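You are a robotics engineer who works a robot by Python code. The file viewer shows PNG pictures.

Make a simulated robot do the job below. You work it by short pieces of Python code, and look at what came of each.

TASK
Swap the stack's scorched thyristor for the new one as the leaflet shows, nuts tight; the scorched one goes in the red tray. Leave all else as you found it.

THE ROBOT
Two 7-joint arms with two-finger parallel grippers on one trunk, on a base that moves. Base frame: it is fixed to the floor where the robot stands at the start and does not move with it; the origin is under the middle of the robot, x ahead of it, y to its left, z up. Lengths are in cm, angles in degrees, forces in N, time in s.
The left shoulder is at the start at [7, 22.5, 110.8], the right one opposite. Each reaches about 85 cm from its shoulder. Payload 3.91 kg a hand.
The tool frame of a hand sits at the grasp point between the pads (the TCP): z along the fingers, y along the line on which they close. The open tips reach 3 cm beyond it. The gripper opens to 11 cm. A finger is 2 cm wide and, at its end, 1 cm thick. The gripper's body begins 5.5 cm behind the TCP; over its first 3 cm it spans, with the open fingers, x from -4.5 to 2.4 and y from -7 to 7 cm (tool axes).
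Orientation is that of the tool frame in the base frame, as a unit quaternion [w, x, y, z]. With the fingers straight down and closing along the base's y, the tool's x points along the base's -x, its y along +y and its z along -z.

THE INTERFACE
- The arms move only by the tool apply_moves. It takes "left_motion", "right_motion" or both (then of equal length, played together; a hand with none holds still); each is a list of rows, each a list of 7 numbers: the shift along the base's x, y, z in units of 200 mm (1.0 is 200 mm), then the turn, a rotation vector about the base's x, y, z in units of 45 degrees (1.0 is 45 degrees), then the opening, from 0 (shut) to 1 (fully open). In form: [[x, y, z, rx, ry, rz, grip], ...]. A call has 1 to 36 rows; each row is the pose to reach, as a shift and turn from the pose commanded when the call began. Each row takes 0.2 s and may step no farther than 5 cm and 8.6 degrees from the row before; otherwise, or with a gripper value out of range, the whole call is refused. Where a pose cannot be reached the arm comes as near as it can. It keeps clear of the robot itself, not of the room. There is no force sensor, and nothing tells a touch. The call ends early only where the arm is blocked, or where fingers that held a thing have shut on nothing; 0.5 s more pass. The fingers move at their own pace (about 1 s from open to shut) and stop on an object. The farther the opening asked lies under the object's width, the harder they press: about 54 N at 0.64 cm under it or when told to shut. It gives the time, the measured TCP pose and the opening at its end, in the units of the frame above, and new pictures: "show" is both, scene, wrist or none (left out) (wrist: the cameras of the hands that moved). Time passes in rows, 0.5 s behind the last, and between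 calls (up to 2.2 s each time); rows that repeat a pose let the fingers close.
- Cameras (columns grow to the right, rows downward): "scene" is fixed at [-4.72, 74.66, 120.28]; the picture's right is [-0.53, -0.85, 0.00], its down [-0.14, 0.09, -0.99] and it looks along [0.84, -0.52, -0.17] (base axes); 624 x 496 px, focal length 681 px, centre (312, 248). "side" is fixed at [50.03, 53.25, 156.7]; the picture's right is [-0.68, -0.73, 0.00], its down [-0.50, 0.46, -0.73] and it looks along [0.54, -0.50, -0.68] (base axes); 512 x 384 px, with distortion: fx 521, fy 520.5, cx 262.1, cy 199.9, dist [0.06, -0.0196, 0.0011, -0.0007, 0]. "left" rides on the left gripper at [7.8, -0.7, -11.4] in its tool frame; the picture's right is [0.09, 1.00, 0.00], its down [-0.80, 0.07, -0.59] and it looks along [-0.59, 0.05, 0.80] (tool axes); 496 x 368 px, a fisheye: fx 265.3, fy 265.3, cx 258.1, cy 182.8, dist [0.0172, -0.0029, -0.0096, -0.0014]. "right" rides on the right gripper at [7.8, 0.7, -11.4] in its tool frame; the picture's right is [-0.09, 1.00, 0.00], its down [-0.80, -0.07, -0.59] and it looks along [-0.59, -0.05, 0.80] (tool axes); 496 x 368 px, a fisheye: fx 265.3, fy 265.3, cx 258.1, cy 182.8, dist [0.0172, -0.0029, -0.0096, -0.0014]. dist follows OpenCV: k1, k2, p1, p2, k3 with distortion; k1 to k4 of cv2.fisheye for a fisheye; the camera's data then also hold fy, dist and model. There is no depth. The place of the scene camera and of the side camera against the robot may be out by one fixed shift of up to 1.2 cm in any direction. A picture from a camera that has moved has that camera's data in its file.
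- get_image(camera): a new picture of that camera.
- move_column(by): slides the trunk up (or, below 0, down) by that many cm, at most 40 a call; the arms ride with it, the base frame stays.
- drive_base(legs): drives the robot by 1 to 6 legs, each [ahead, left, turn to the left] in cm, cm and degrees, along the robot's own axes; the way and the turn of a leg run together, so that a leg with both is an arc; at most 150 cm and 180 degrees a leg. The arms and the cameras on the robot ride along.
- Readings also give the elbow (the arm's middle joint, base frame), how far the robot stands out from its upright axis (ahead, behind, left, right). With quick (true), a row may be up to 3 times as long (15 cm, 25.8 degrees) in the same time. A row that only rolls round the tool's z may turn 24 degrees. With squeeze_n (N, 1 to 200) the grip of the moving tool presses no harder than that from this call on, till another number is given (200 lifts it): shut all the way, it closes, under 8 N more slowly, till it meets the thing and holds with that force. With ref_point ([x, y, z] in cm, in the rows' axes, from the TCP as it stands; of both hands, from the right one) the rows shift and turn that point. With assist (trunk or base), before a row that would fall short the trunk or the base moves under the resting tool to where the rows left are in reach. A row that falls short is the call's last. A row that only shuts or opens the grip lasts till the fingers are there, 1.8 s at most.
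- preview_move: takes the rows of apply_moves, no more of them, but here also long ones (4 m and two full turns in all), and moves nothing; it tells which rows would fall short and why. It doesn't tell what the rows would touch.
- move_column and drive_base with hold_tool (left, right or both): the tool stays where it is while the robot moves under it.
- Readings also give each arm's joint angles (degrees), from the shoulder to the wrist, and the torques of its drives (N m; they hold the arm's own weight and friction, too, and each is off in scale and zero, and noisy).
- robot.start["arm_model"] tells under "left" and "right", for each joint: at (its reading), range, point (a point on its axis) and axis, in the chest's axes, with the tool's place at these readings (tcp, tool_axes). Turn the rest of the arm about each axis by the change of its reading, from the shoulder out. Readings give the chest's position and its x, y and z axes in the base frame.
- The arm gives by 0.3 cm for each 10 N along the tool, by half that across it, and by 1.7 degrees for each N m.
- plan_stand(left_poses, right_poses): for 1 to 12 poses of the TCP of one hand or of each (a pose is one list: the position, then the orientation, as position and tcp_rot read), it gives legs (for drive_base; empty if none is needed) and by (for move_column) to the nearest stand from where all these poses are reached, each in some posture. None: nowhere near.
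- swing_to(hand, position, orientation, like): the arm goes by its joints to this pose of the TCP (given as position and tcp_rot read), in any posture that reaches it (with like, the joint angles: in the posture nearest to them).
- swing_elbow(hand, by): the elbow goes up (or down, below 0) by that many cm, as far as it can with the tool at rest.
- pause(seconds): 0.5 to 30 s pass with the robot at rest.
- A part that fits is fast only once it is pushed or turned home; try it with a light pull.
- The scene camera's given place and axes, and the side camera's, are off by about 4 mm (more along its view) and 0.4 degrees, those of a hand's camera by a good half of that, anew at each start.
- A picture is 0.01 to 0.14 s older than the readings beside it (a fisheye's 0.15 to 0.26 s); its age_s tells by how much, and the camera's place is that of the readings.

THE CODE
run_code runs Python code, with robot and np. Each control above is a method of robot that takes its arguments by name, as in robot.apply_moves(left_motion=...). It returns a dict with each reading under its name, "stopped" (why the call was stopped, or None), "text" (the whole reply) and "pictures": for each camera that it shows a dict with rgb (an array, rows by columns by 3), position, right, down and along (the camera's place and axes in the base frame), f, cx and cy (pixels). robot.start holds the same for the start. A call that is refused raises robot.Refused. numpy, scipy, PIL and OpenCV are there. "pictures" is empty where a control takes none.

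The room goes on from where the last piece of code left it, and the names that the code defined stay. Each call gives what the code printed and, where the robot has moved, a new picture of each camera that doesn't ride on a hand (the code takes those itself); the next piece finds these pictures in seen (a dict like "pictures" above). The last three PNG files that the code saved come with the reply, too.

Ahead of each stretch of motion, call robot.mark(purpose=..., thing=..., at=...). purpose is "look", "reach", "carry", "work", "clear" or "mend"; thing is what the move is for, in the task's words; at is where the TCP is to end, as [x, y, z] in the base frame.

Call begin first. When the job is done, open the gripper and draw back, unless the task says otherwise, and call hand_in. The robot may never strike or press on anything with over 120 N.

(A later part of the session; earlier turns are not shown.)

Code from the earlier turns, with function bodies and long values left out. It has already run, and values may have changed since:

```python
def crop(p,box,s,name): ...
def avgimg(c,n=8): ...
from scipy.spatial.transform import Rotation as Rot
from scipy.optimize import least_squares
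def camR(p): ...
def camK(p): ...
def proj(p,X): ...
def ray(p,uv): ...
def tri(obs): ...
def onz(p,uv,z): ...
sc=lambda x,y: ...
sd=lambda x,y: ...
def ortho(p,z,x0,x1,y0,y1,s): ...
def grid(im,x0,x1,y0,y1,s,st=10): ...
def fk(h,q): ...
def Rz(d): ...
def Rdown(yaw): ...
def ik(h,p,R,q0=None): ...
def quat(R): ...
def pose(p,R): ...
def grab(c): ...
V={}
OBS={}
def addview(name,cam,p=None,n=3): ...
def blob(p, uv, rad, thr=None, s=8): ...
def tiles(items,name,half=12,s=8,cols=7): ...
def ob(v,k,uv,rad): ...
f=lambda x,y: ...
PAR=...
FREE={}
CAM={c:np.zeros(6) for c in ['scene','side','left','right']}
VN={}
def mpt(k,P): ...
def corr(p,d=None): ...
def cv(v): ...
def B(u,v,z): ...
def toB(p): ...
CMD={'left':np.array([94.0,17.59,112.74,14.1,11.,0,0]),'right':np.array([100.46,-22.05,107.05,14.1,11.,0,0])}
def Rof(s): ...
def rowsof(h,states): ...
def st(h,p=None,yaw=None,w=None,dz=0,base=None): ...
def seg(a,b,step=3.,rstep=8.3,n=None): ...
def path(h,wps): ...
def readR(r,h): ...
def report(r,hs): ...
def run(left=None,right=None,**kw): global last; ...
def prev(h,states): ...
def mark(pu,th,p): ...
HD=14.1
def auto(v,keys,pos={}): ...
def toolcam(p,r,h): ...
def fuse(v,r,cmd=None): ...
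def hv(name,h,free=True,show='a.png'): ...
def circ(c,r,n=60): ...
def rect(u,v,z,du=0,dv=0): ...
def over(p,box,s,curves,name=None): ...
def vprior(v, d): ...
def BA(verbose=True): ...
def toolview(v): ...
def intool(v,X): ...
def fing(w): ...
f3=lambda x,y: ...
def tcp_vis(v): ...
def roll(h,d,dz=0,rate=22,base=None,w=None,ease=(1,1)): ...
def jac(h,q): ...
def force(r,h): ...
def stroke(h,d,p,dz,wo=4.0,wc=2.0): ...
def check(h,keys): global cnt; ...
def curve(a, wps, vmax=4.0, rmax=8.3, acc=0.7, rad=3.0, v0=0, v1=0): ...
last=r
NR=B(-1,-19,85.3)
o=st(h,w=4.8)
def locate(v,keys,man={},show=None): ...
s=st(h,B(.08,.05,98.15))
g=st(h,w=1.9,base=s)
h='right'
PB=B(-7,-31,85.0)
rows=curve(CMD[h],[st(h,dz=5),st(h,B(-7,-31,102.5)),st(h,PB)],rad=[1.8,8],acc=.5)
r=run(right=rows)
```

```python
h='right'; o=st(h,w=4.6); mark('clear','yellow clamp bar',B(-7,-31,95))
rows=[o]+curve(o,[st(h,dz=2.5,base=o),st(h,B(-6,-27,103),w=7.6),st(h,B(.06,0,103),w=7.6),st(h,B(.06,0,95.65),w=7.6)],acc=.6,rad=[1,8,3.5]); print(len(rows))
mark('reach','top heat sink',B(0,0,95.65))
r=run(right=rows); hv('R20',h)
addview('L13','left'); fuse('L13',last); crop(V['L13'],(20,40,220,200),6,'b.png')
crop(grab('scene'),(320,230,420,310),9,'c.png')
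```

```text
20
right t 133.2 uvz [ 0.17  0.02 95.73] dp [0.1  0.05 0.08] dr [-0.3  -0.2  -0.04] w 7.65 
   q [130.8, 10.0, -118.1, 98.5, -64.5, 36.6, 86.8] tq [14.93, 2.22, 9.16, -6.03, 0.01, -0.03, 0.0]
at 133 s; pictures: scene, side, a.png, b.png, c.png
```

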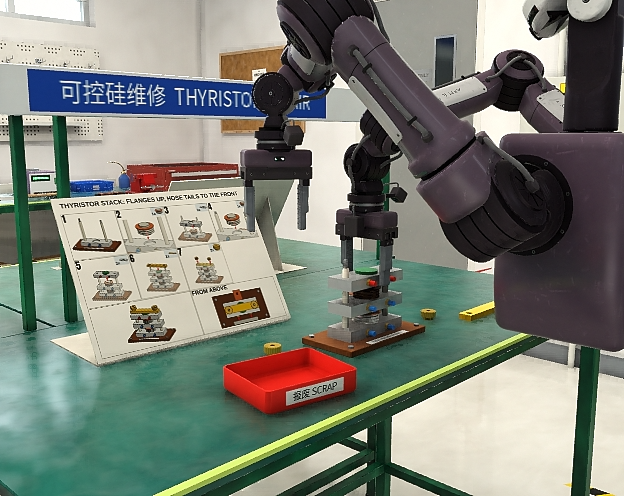

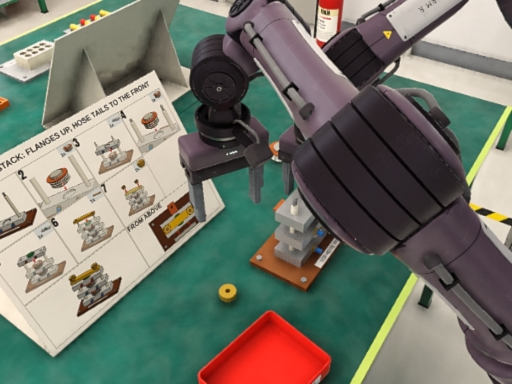

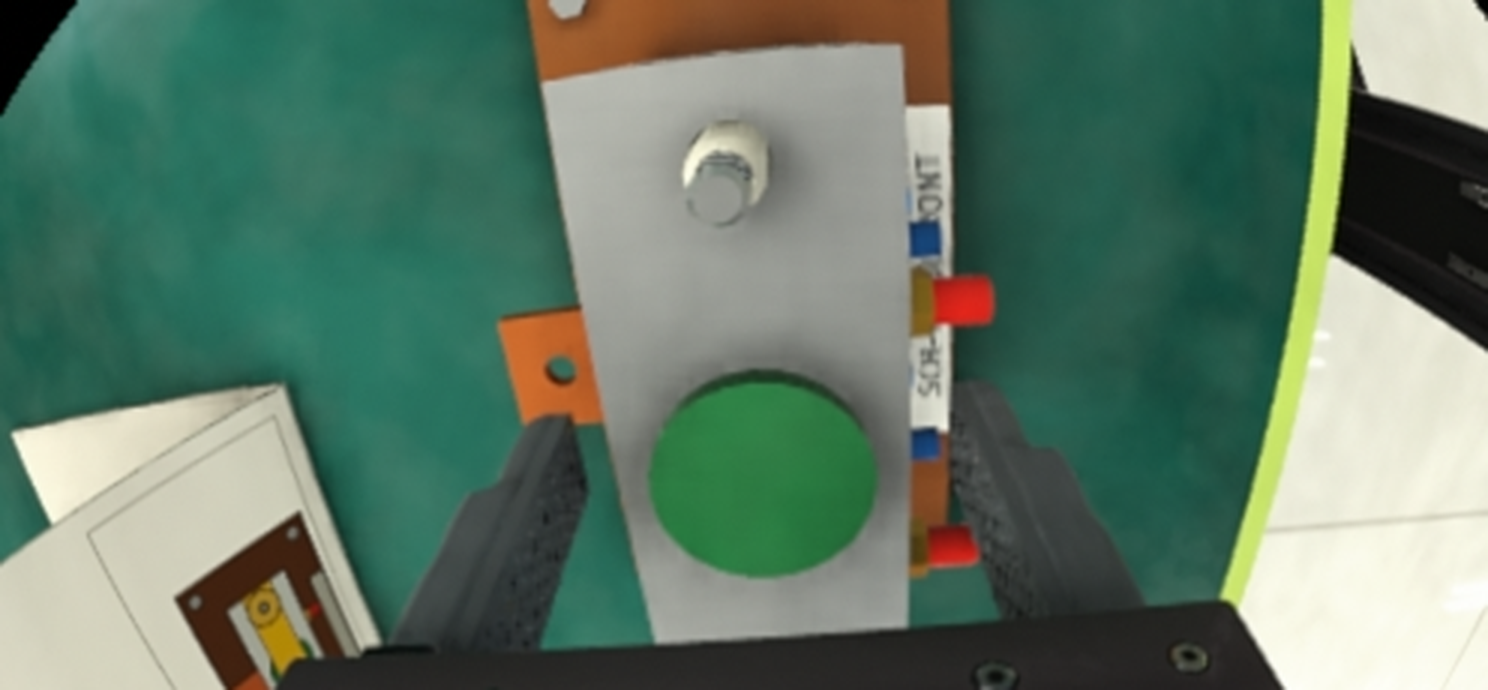

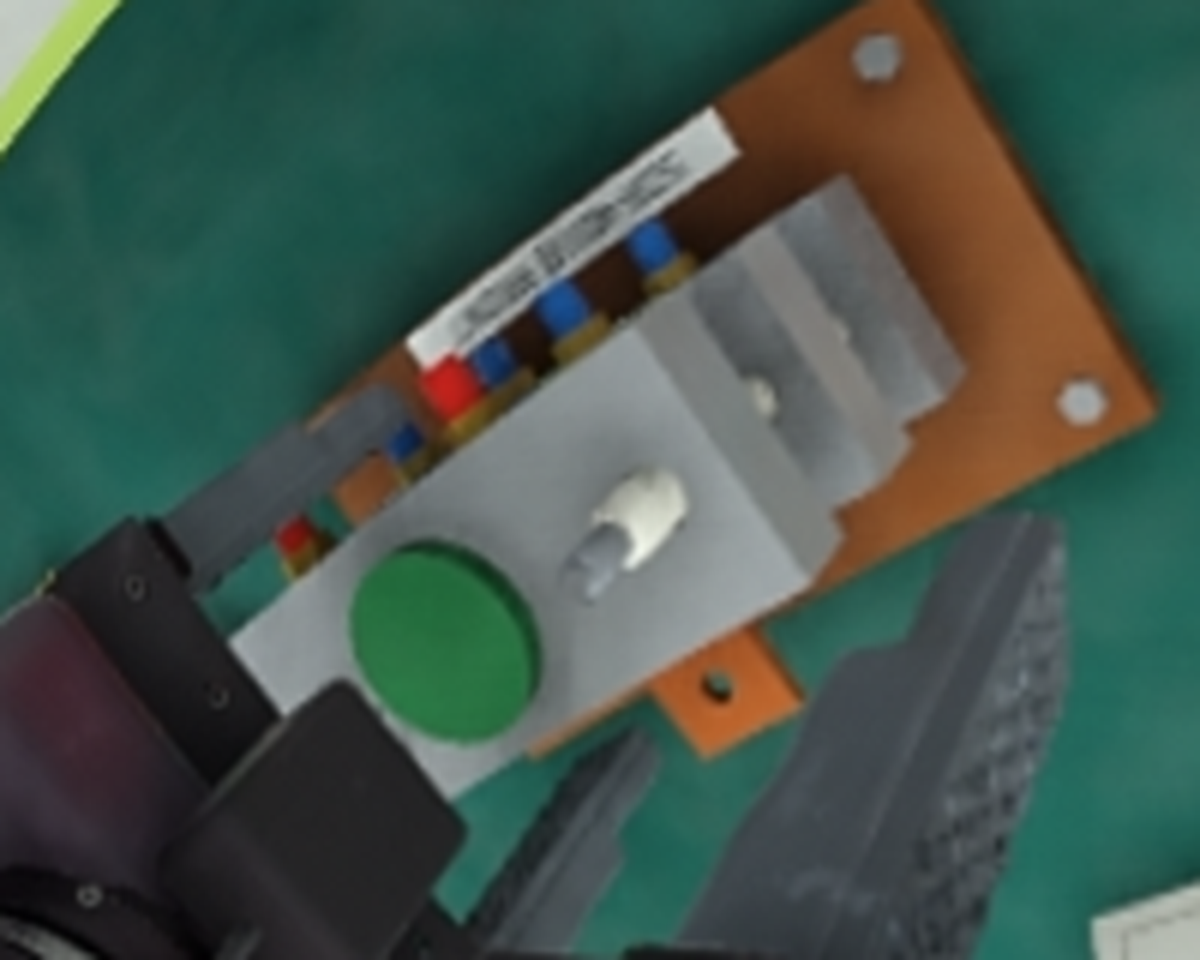

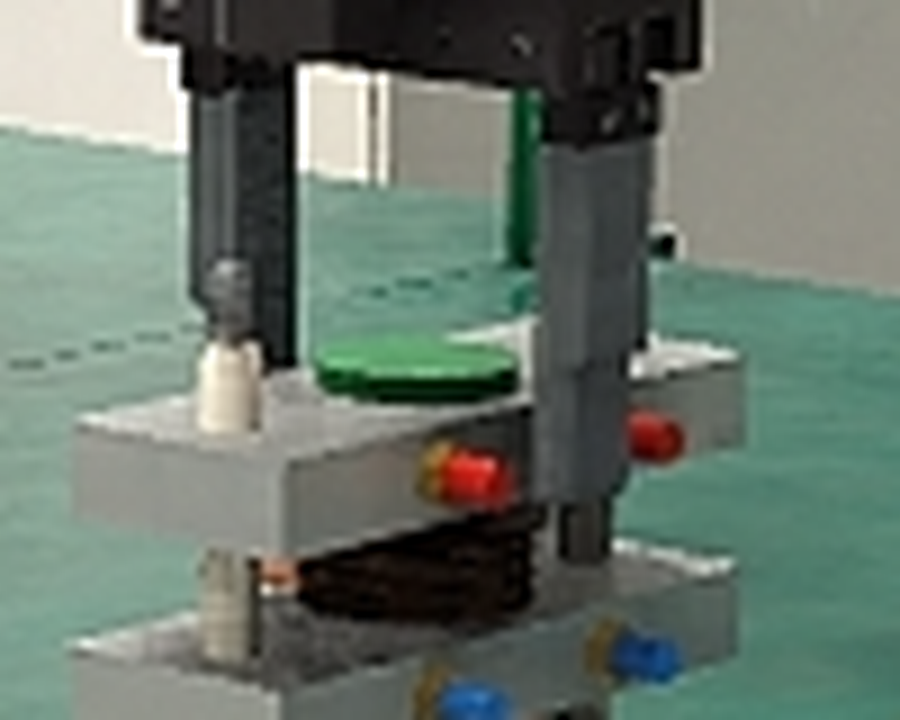

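```python
locate('R20',['lug'],{'rodR':(718,194),'topBR':(543,83),'topFR':(902,45)})
h='right'; g=st(h,w=4.6)
r=run(right=[g]); hv('R21',h,False,show='b.png'); print(force(r,h).round(1)); SINKs=CMD[h].copy()
locate('R21',['lug'],{'rodR':(718,194),'topBR':(543,83),'topFR':(902,45)},'c.png')
PS=B(4,-31,85.08); mark('carry','top heat sink',PS)
r=run(right=curve(CMD[h],[st(h,dz=6.3)],vmax=.9,acc=.2)); print(force(r,h).round(1)); hv('R22',h)
```

```text
R20 res [ 0.1  0.1  0.1  1.4  0.2 -0.6 -0.4 -0.3] tcp vis [ 0.04  0.21 95.7 ] cmd [ 0.06 -0.   95.65] rot [-0.37  0.    0.08]
right t 134.0 uvz [ 0.05  0.01 95.69] dp [-0.01  0.01  0.04] dr [ 0.02 -0.16  0.12] w 5.57 
   q [130.8, 10.5, -117.9, 99.1, -64.2, 36.0, 87.1] tq [15.32, 2.06, 9.96, -6.48, -0.01, 0.13, 0.06]
[-5.5  5.3 11.8 -1.4 -0.8 -0.1]
R21 res [-0.2 -0.3  0.   1.4  0.2 -0.1 -0.1 -0.3] tcp vis [ 0.08  0.2  95.61] cmd [ 0.06 -0.   95.65] rot [-0.67 -0.26 -0.2 ]
right t 136.8 uvz [  0.08   0.11 102.01] dp [-0.01  0.12  0.06] dr [-0.16 -0.02 -0.04] w 5.57 
   q [136.9, 10.0, -115.6, 95.0, -70.0, 44.2, 82.4] tq [15.78, 2.48, 9.69, -8.61, -0.03, 0.07, 0.02]
[-2.   7.3 13.8 -2.1 -0.2 -0.1]
at 137 s; pictures: scene, side, b.png, c.png, a.png
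```

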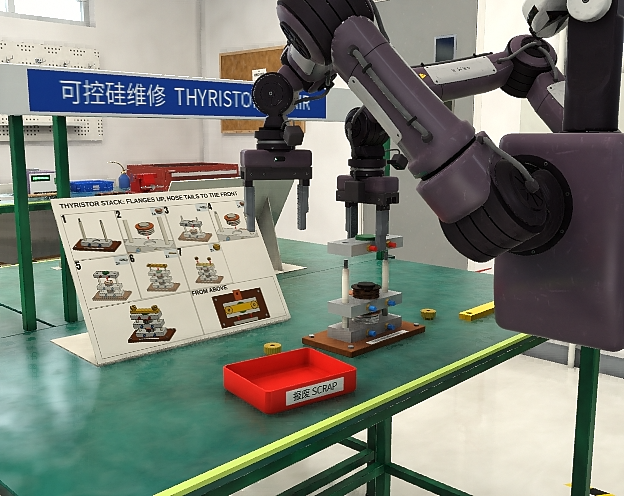

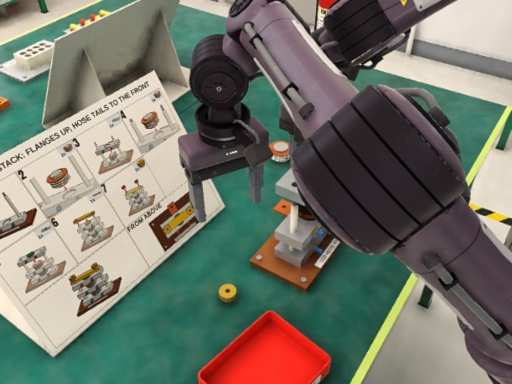

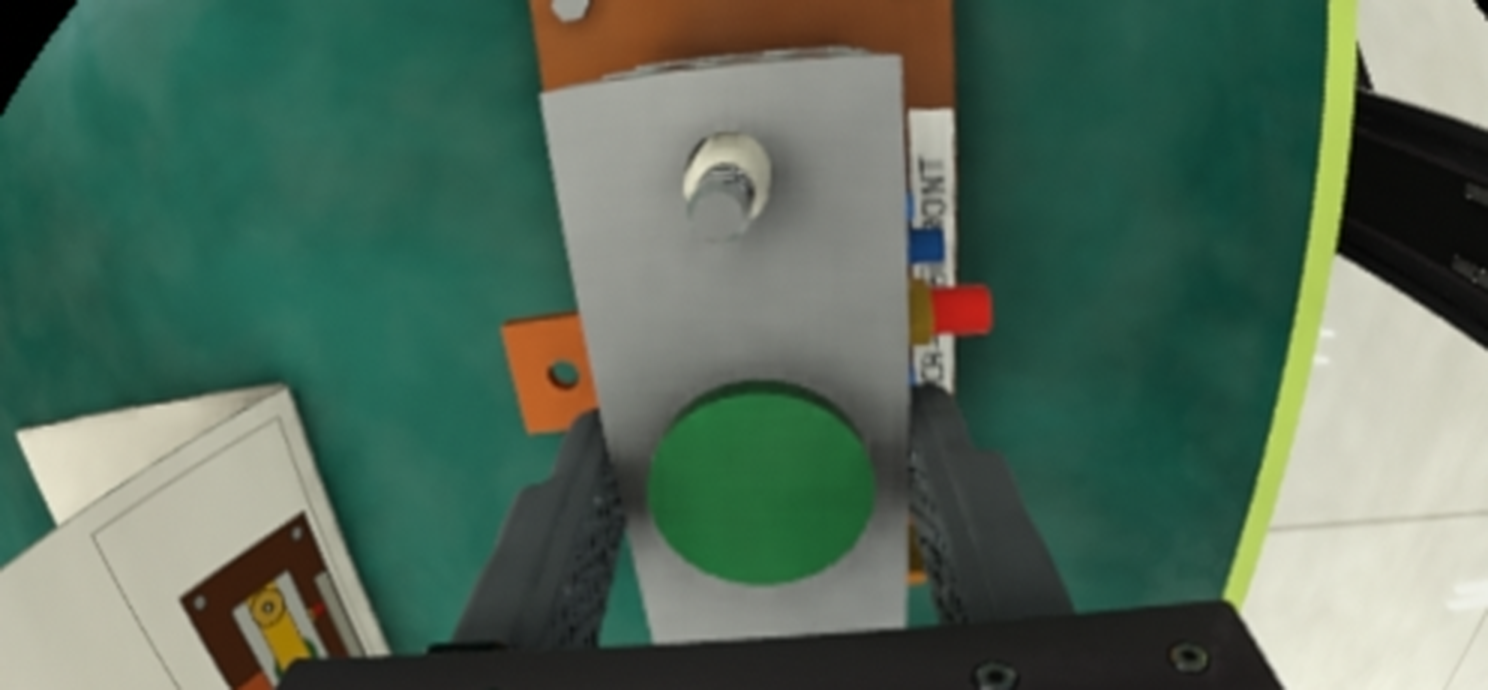

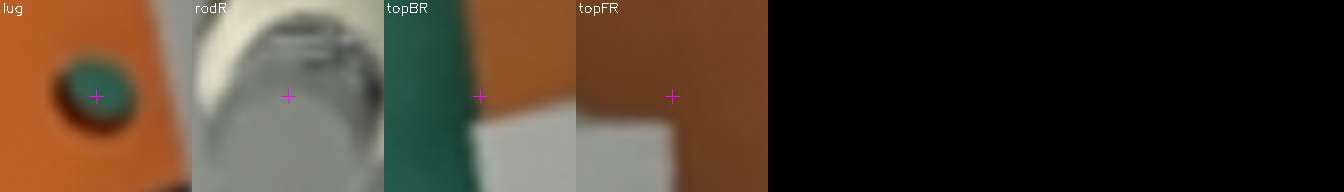

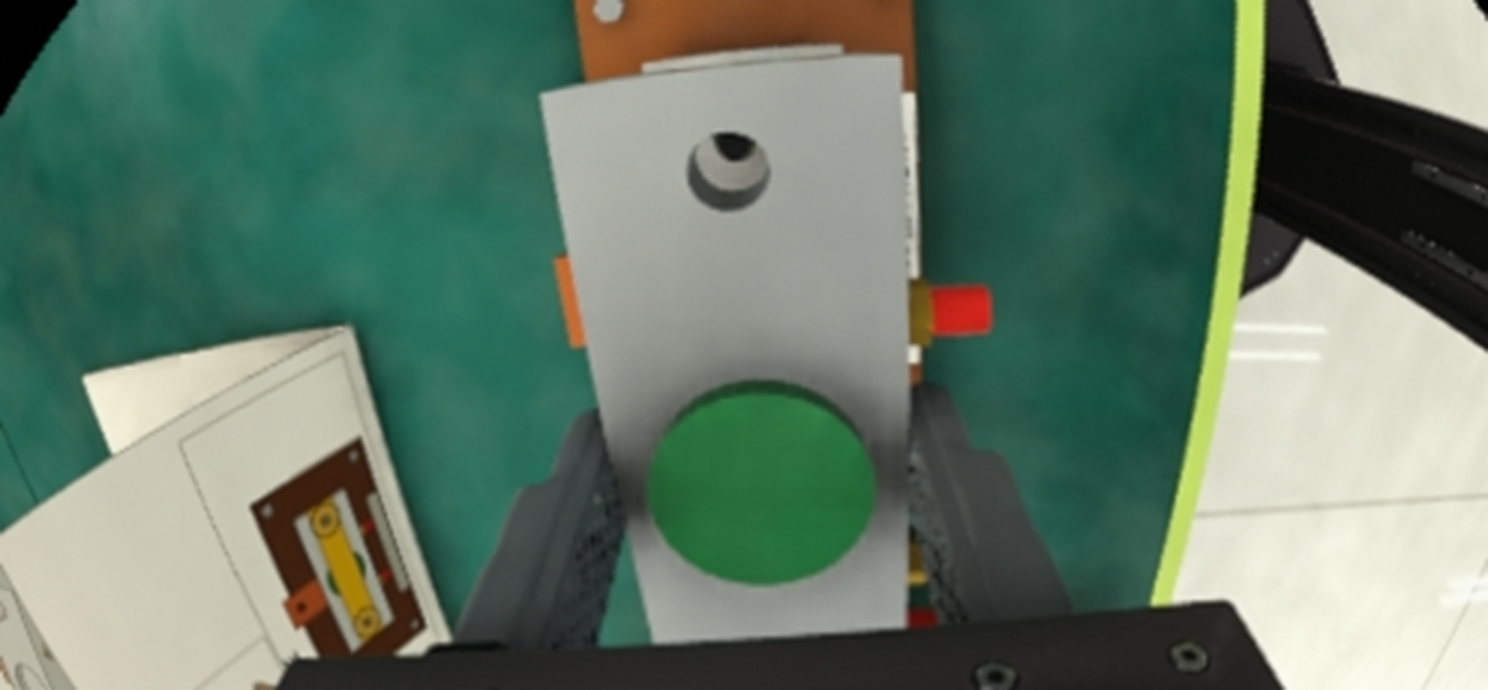

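```python
OBS['R20']={}; locate('R21',['lug'],{'rodR':(719,208),'topBR':(540,94),'topFR':(901,55)})
S22=grab('scene'); L22=grab('left')
h='right'
rows=curve(CMD[h],[st(h,B(4,-31,103)),st(h,PS)],rad=[9],acc=.4,vmax=3.5); print(len(rows))
r=run(right=rows); print(force(r,h).round(1)); PSs=CMD[h].copy(); hv('R23',h)
addview('L14','left'); fuse('L14',last); locate('L14',['boltFL','boltBL','lug','pnL'])
addview('S1','scene')
ZM=PAR['ztop']-4.6
cs=[circ(B(0,0,ZM+2.6),1.5),circ(B(0,0,ZM+2.2),2.6),circ(B(0,0,ZM+.3),2.3),rect(PAR['tu'],PAR['tv'],ZM)]
over(cv('L14'),(40,60,200,190),7,cs,'b.png'); _=over(cv('S1'),(325,255,410,330),12,cs,'c.png')
```

```text
R21 res [-0.1  0.1 -0.3  1.7  1.2 -0.6 -0.1 -0.4] tcp vis [ 0.05  0.03 95.71] cmd [ 0.06 -0.   95.65] rot [ 0.01 -0.03 -0.16]
22
right t 141.5 uvz [  3.99 -31.24  85.29] dp [ 0.05 -0.24  0.21] dr [ 0.04 -0.32  0.03] w 5.57 
   q [120.6, 52.5, -130.9, 97.8, -71.7, 15.4, 41.4] tq [14.01, -3.32, 11.04, -3.09, -0.1, 0.07, 0.01]
[ 0.9  3.1  9.8 -0.7  0.5 -0. ]
L14 res [-0.1 -0.1  0.1 -0.  -0.1  0.2  0.2  0. ] tcp vis [  3.75  18.92 106.99] cmd [  4.03  18.96 107.  ] rot [ 0.28 -0.09 -0.02]
at 142 s; pictures: scene, side, a.png, b.png, c.png
```

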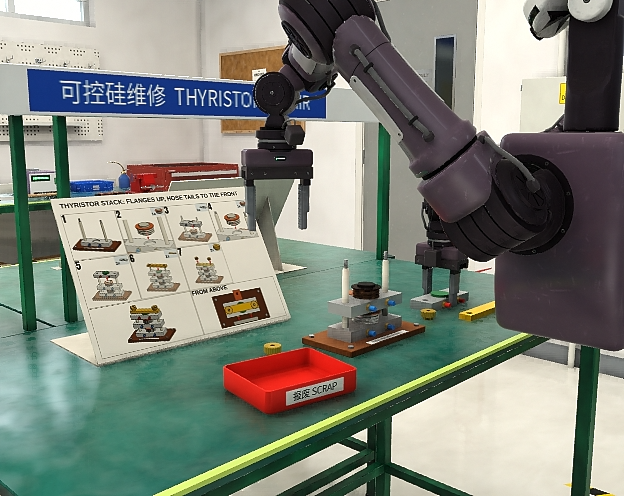

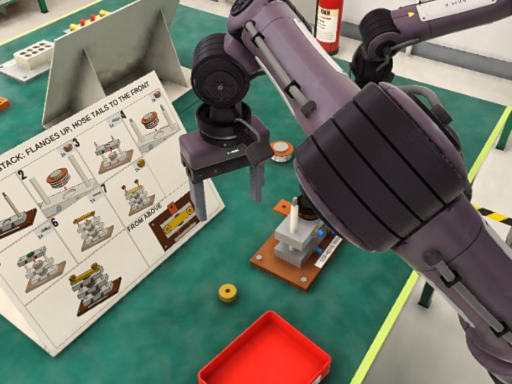

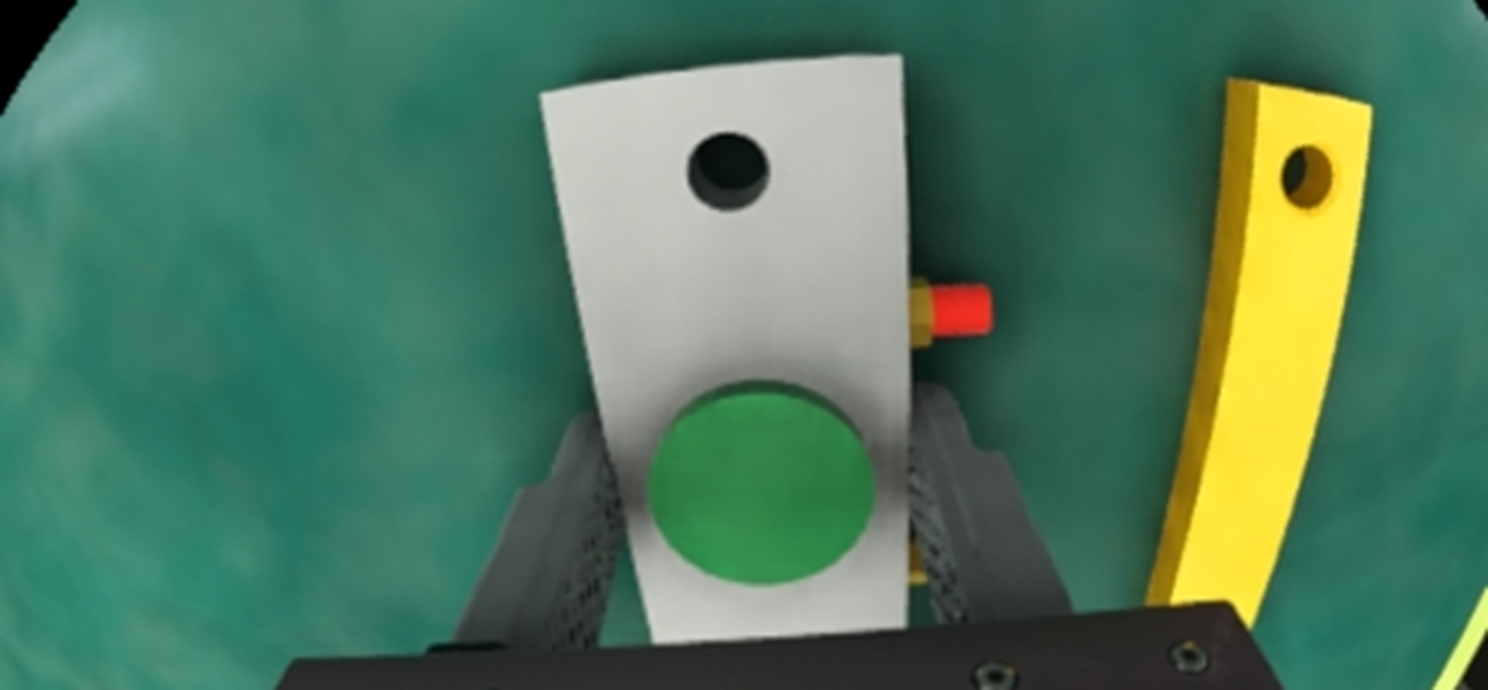

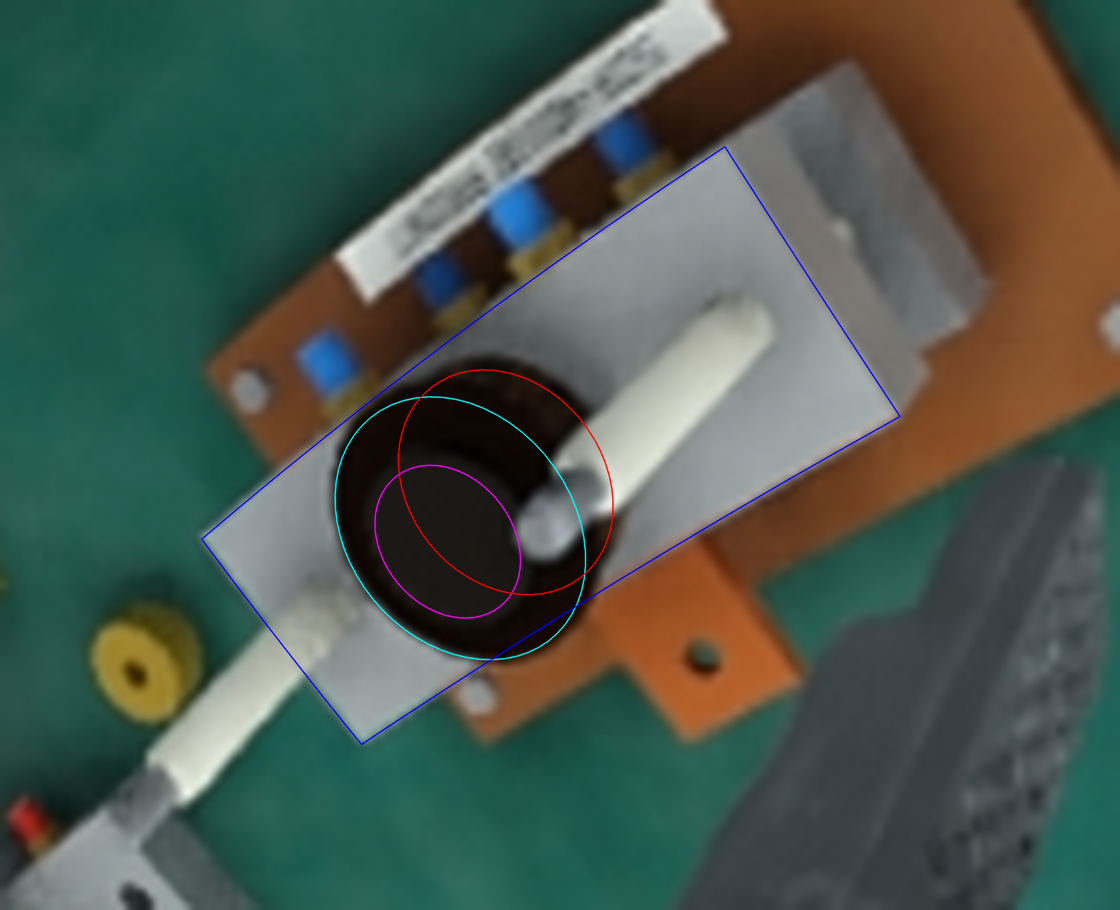

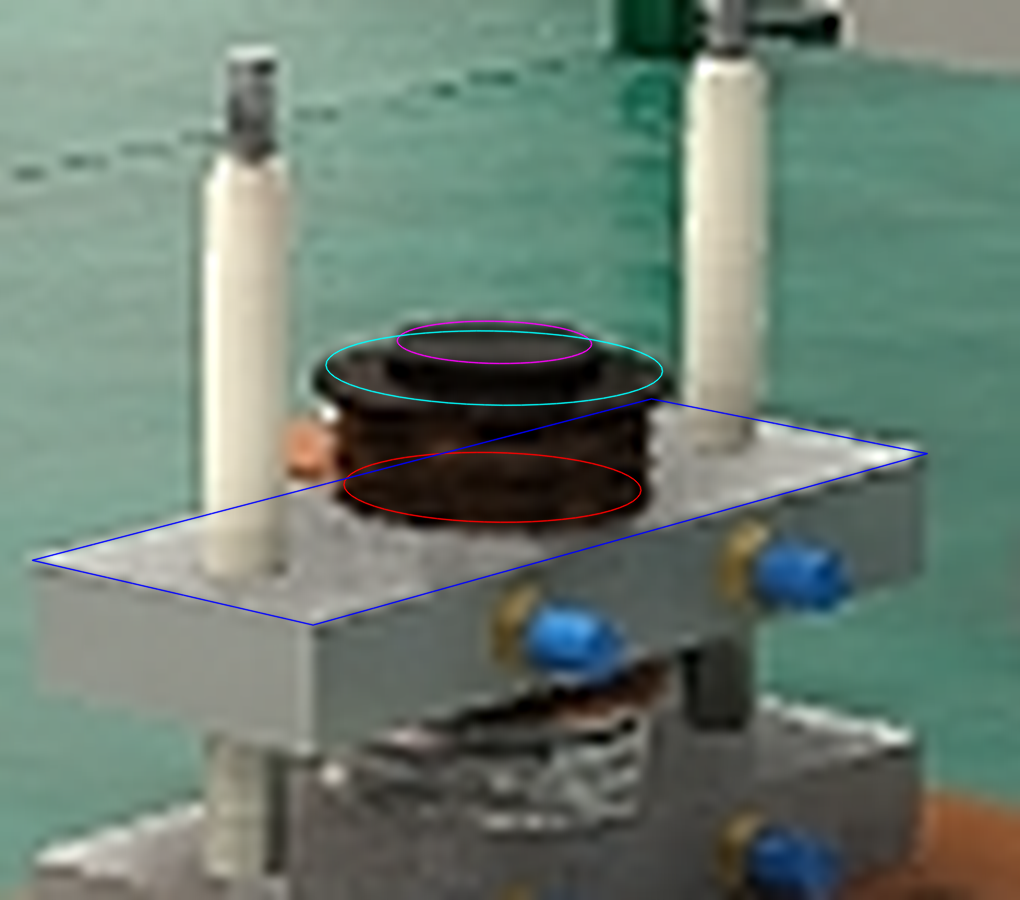

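```python
h='right'; o=st(h,w=7.6); nw=toB(FREE['new'])
rr=[o]+curve(o,[st(h,dz=6.5,base=o),st(h,B(nw[0],nw[1],91.5),base=o),st(h,B(nw[0],nw[1],88.6),base=o)],acc=.4,rad=[2.5,2.5])
prev(h,rr+[st(h,B(nw[0],nw[1],85.9),base=o)])
rl=curve(CMD['left'],[st('left',B(.15,-.06,104.5),HD-90,7.6),st('left',B(.15,-.06,93.65),HD-90,7.6)],acc=.45,rad=4); print(len(rr),len(rl))
```

```text
every row is in reach
17 18
at 142 s; pictures: scene, side
```

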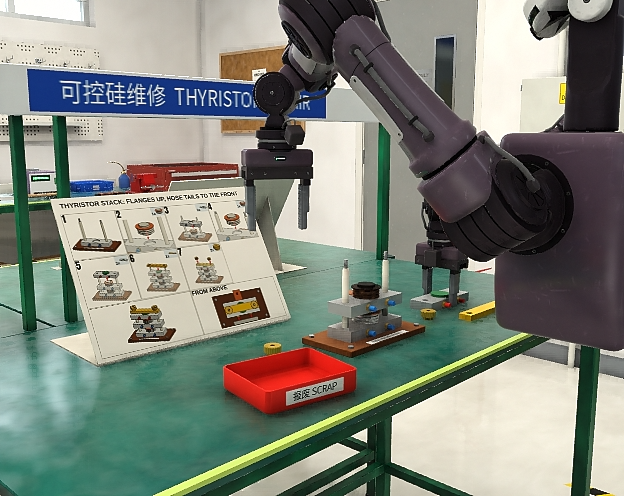

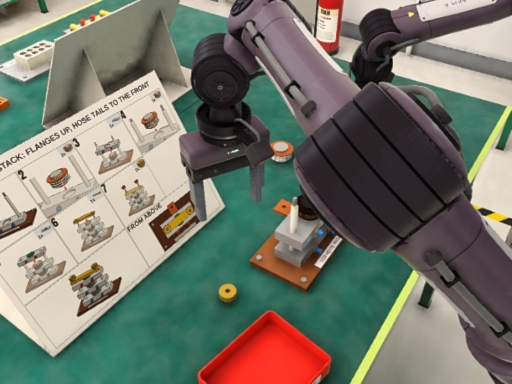

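```python
mark('reach','scorched thyristor',B(0,0,93.6))
r=run(left=[CMD['left'].copy()]+rl,right=rr)
hv('L15','left'); hv('R24','right',show='b.png')
```

```text
left t 146.9 uvz [-0.02  0.06 93.62] dp [-0.19  0.07 -0.03] dr [0.07 0.09 0.12] w 7.53 
   q [132.0, 4.6, -122.5, 97.7, -56.1, 37.6, 92.5] tq [10.76, 2.99, 3.51, -5.89, -0.07, 0.0, -0.05]
right t 146.9 uvz [ 18.25 -19.77  88.69] dp [0.1  0.09 0.09] dr [ 0.18 -0.14  0.03] w 7.64 
   q [109.0, 16.2, -126.4, 53.8, -75.2, 32.5, 36.1] tq [20.74, -0.48, 7.84, -5.37, -0.03, -0.12, 0.07]
at 147 s; pictures: scene, side, a.png, b.png
```

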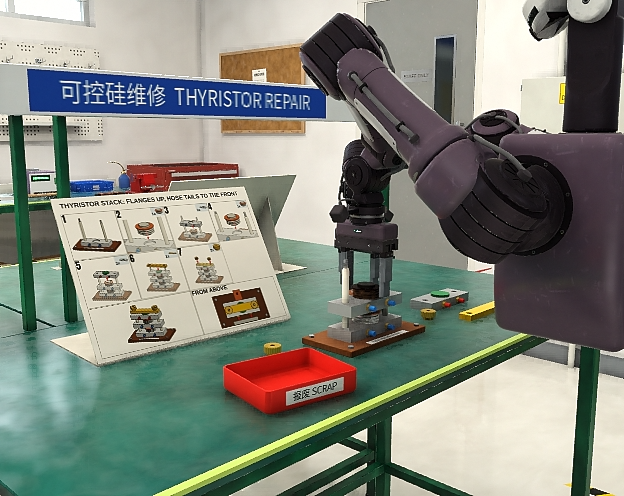

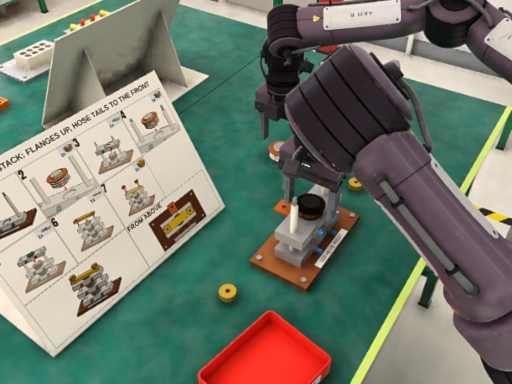

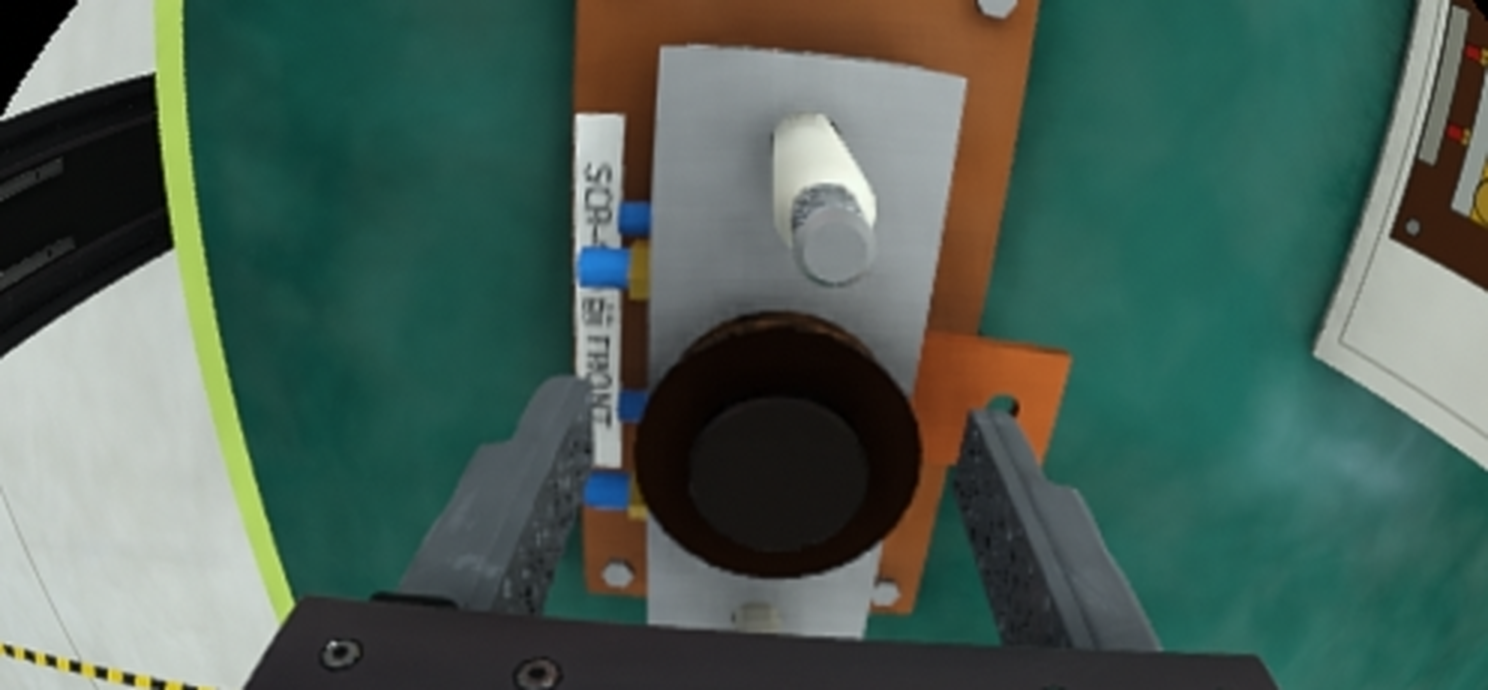

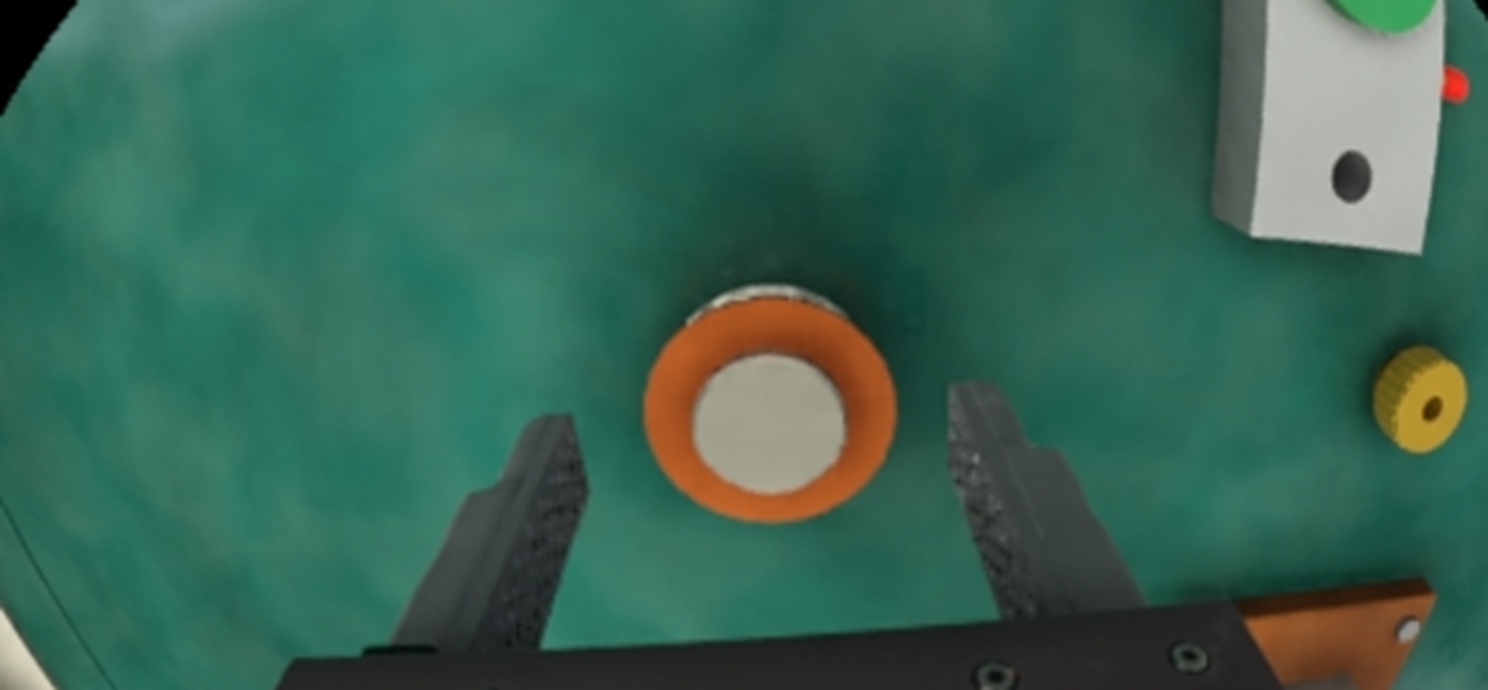

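```python
zr=toB(tri([(cv('S0'),(308,348)),(cv('D0'),(676/2.5,777/2.5))])[0]); print(zr)
cs=[toB(onz(cv('L2'),f(*uv),zr[2])) for uv in[(171,75),(404,190),(320,372),(122,254)]]; print(np.round(cs,1)); TC=np.mean(cs,0); print(TC)
print('floor',toB(tri([(cv('S0'),sc(140,900)),(cv('L2'),f(415,184))])[0]))
def fitcirc(p,c0,r0,R=np.eye(3),fix='z',arc=(0,360),span=3,n=60,sgn=None,verbose=True):
    # fit a circle (axis R[:,2]) to colour edges
    c=np.array(c0,float); r=r0; t=np.radians(np.linspace(*arc,n,endpoint=False)); E=np.stack([np.cos(t),np.sin(t),0*t],1)@R.T; im=p['rgb'].astype(np.float32)
    for it in range(4):
        uv=proj(p,c+r*E); tg=proj(p,c+r*(E+1e-3*np.cross(R[:,2],E)))-uv; nr=np.stack([tg[:,1],-tg[:,0]],1); nr/=np.linalg.norm(nr,axis=1)[:,None]
        sp=span if it<2 else 2; s=np.arange(-sp,sp+.01,.1); Q=uv[:,None]+nr[:,None]*s[None,:,None]-.5
        from scipy.ndimage import map_coordinates,gaussian_filter1d
        pr=np.stack([map_coordinates(im[...,k],[Q[...,1],Q[...,0]],order=3) for k in range(3)],-1)
        g=np.linalg.norm(gaussian_filter1d(pr,4,axis=1,order=1,mode='nearest'),axis=2); e=uv+nr*s[g.argmax(1)][:,None]
        def un(x): return (np.r_[x[:2],c[2]],x[2]) if fix=='z' else (x,r)
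        so=least_squares(lambda x:((proj(p,un(x)[0]+un(x)[1]*E)-e)*nr).sum(1),np.r_[c[:2],r] if fix=='z' else c,loss='cauchy',f_scale=.3); c,r=un(so.x)
    if verbose: print('circle',c.round(3),round(r,3),'med',np.median(np.abs(so.fun)).round(2))
    return c,r
c,r_=fitcirc(cv('R24'),FREE['new'],1.7,span=4); print(toB(c))
c,r_=fitcirc(cv('R24'),FREE['new']-[0,0,.6],2.8,span=4); print(toB(c))
for v in['R3','R2','L2','D0']:
    c,r_=fitcirc(cv(v),FREE['new'],1.7,span=2); print(v,toB(c))
r=run(left=[st('left',w=5.0)]); hv('L16','left',False); print(force(r,'left').round(1))
hv('R25','right',show=None); c,r_=fitcirc(toolview('R25'),[0,0,4.0],1.7,span=4);c,r_=fitcirc(toolview('R25'),[0,0,4.6],2.8,span=4)
```

```text
[-4.052 19.71  85.289]
[[ -1.4  35.1  85.3]
 [ -3.7  19.5  85.3]
 [-16.2  21.8  85.3]
 [-13.2  37.3  85.3]]
[-8.618 28.414 85.289]
floor [-3.961 19.394 83.378]
circle [117.267 -14.603  84.618] 1.706 med 0.2
[ 18.063 -19.588  84.618]
circle [117.241 -14.525  84.018] 2.885 med 0.1
[ 18.057 -19.506  84.018]
circle [117.49  -14.805  84.618] 1.701 med 0.1
R3 [ 18.23  -19.838  84.618]
circle [117.483 -14.735  84.618] 1.695 med 0.1
R2 [ 18.241 -19.769  84.618]
circle [117.491 -14.94   84.618] 1.687 med 0.1
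L2 [ 18.198 -19.969  84.618]
circle [117.493 -14.861  84.618] 1.7 med 0.15
D0 [ 18.22  -19.893  84.618]
left t 148.0 uvz [-0.04  0.05 93.58] dp [-0.21  0.06 -0.07] dr [-0.04  0.32  0.12] w 5.52 
   q [131.9, 4.5, -122.5, 97.6, -56.2, 37.8, 92.4] tq [11.07, 2.87, 3.7, -6.27, -0.21, -0.03, -0.1]
[ 3.3 -1.3 -1.7  0.8  0.6 -0.1]
circle [-0.021  0.102  4.   ] 1.702 med 0.2
circle [-0.099  0.109  4.6  ] 2.871 med 0.1
at 148 s; pictures: scene, side, a.png
```

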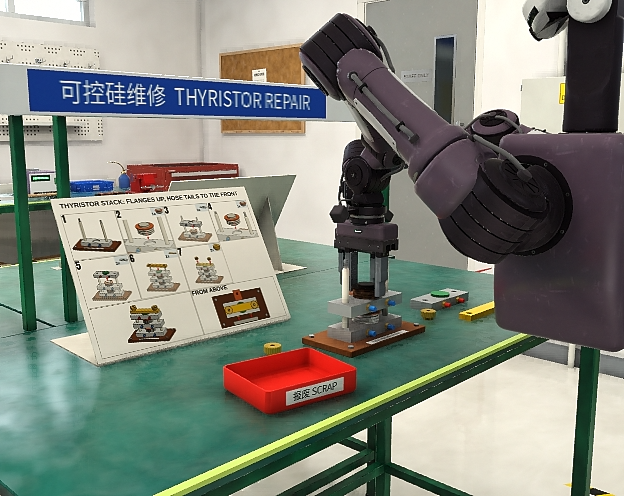

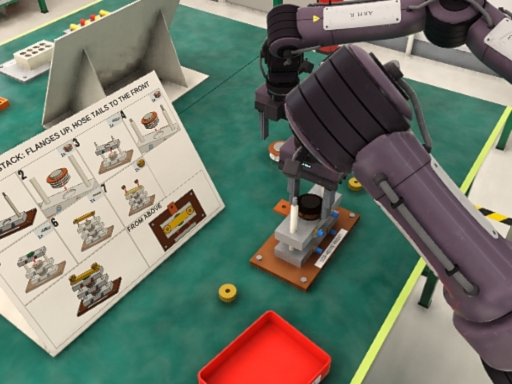

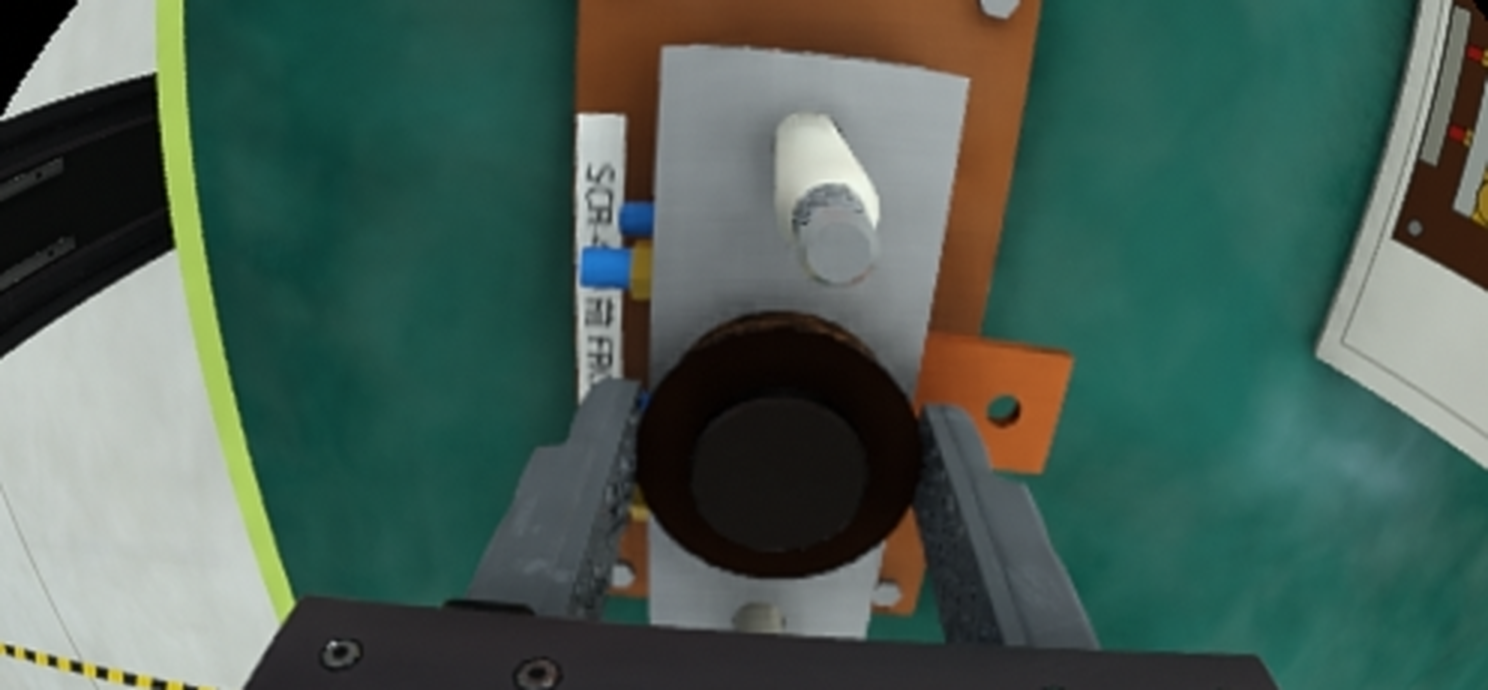

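```python
h='left'; PT=B(TC[0]+.1,TC[1],86.35)
rl=curve(CMD[h],[st(h,dz=11),st(h,B(TC[0],TC[1],103.5),HD-40),st(h,PT,HD-30)],rad=[3.5,9],acc=.45)
prev(h,rl)
p=CMD['right'][:3]+Rof(CMD['right'])@[-.08,.1,0]; p[2]=85.9
rr=curve(CMD['right'],[st('right',p)],acc=.25); rr=[CMD['right'].copy()]*(len(rl)-len(rr)-3)+rr
mark('carry','scorched thyristor',PT)
r=run(left=rl,right=rr); print(force(r,'left').round(1))
hv('L17','left'); hv('R26','right',show='b.png'); c,r_=fitcirc(toolview('R26'),[0,0,1.35],1.7,span=4);c,r_=fitcirc(toolview('R26'),[0,0,1.8],2.85,span=4)
```

```text
every row is in reach
left t 152.9 uvz [-8.69 28.59 86.53] dp [-0.21  0.13  0.18] dr [-0.1   0.13 -0.2 ] w 5.52 
   q [135.5, 63.1, -137.2, 129.5, -74.1, 11.3, 119.7] tq [6.92, -4.76, 3.76, -1.88, 0.46, -0.2, 0.01]
right t 152.9 uvz [ 17.89 -19.62  85.99] dp [-0.16  0.09  0.09] dr [ 0.02 -0.16  0.03] w 7.64 
   q [106.7, 16.8, -126.9, 55.1, -72.0, 30.9, 38.1] tq [20.09, -0.51, 7.67, -5.73, 0.07, 0.12, -0.02]
[ 8.1 -8.9 -7.7  2.2  1.6  0. ]
circle [ 0.125 -0.172  1.35 ] 1.71 med 0.2
circle [ 0.14 -0.16  1.8 ] 2.842 med 0.15
at 153 s; pictures: scene, side, a.png, b.png
```

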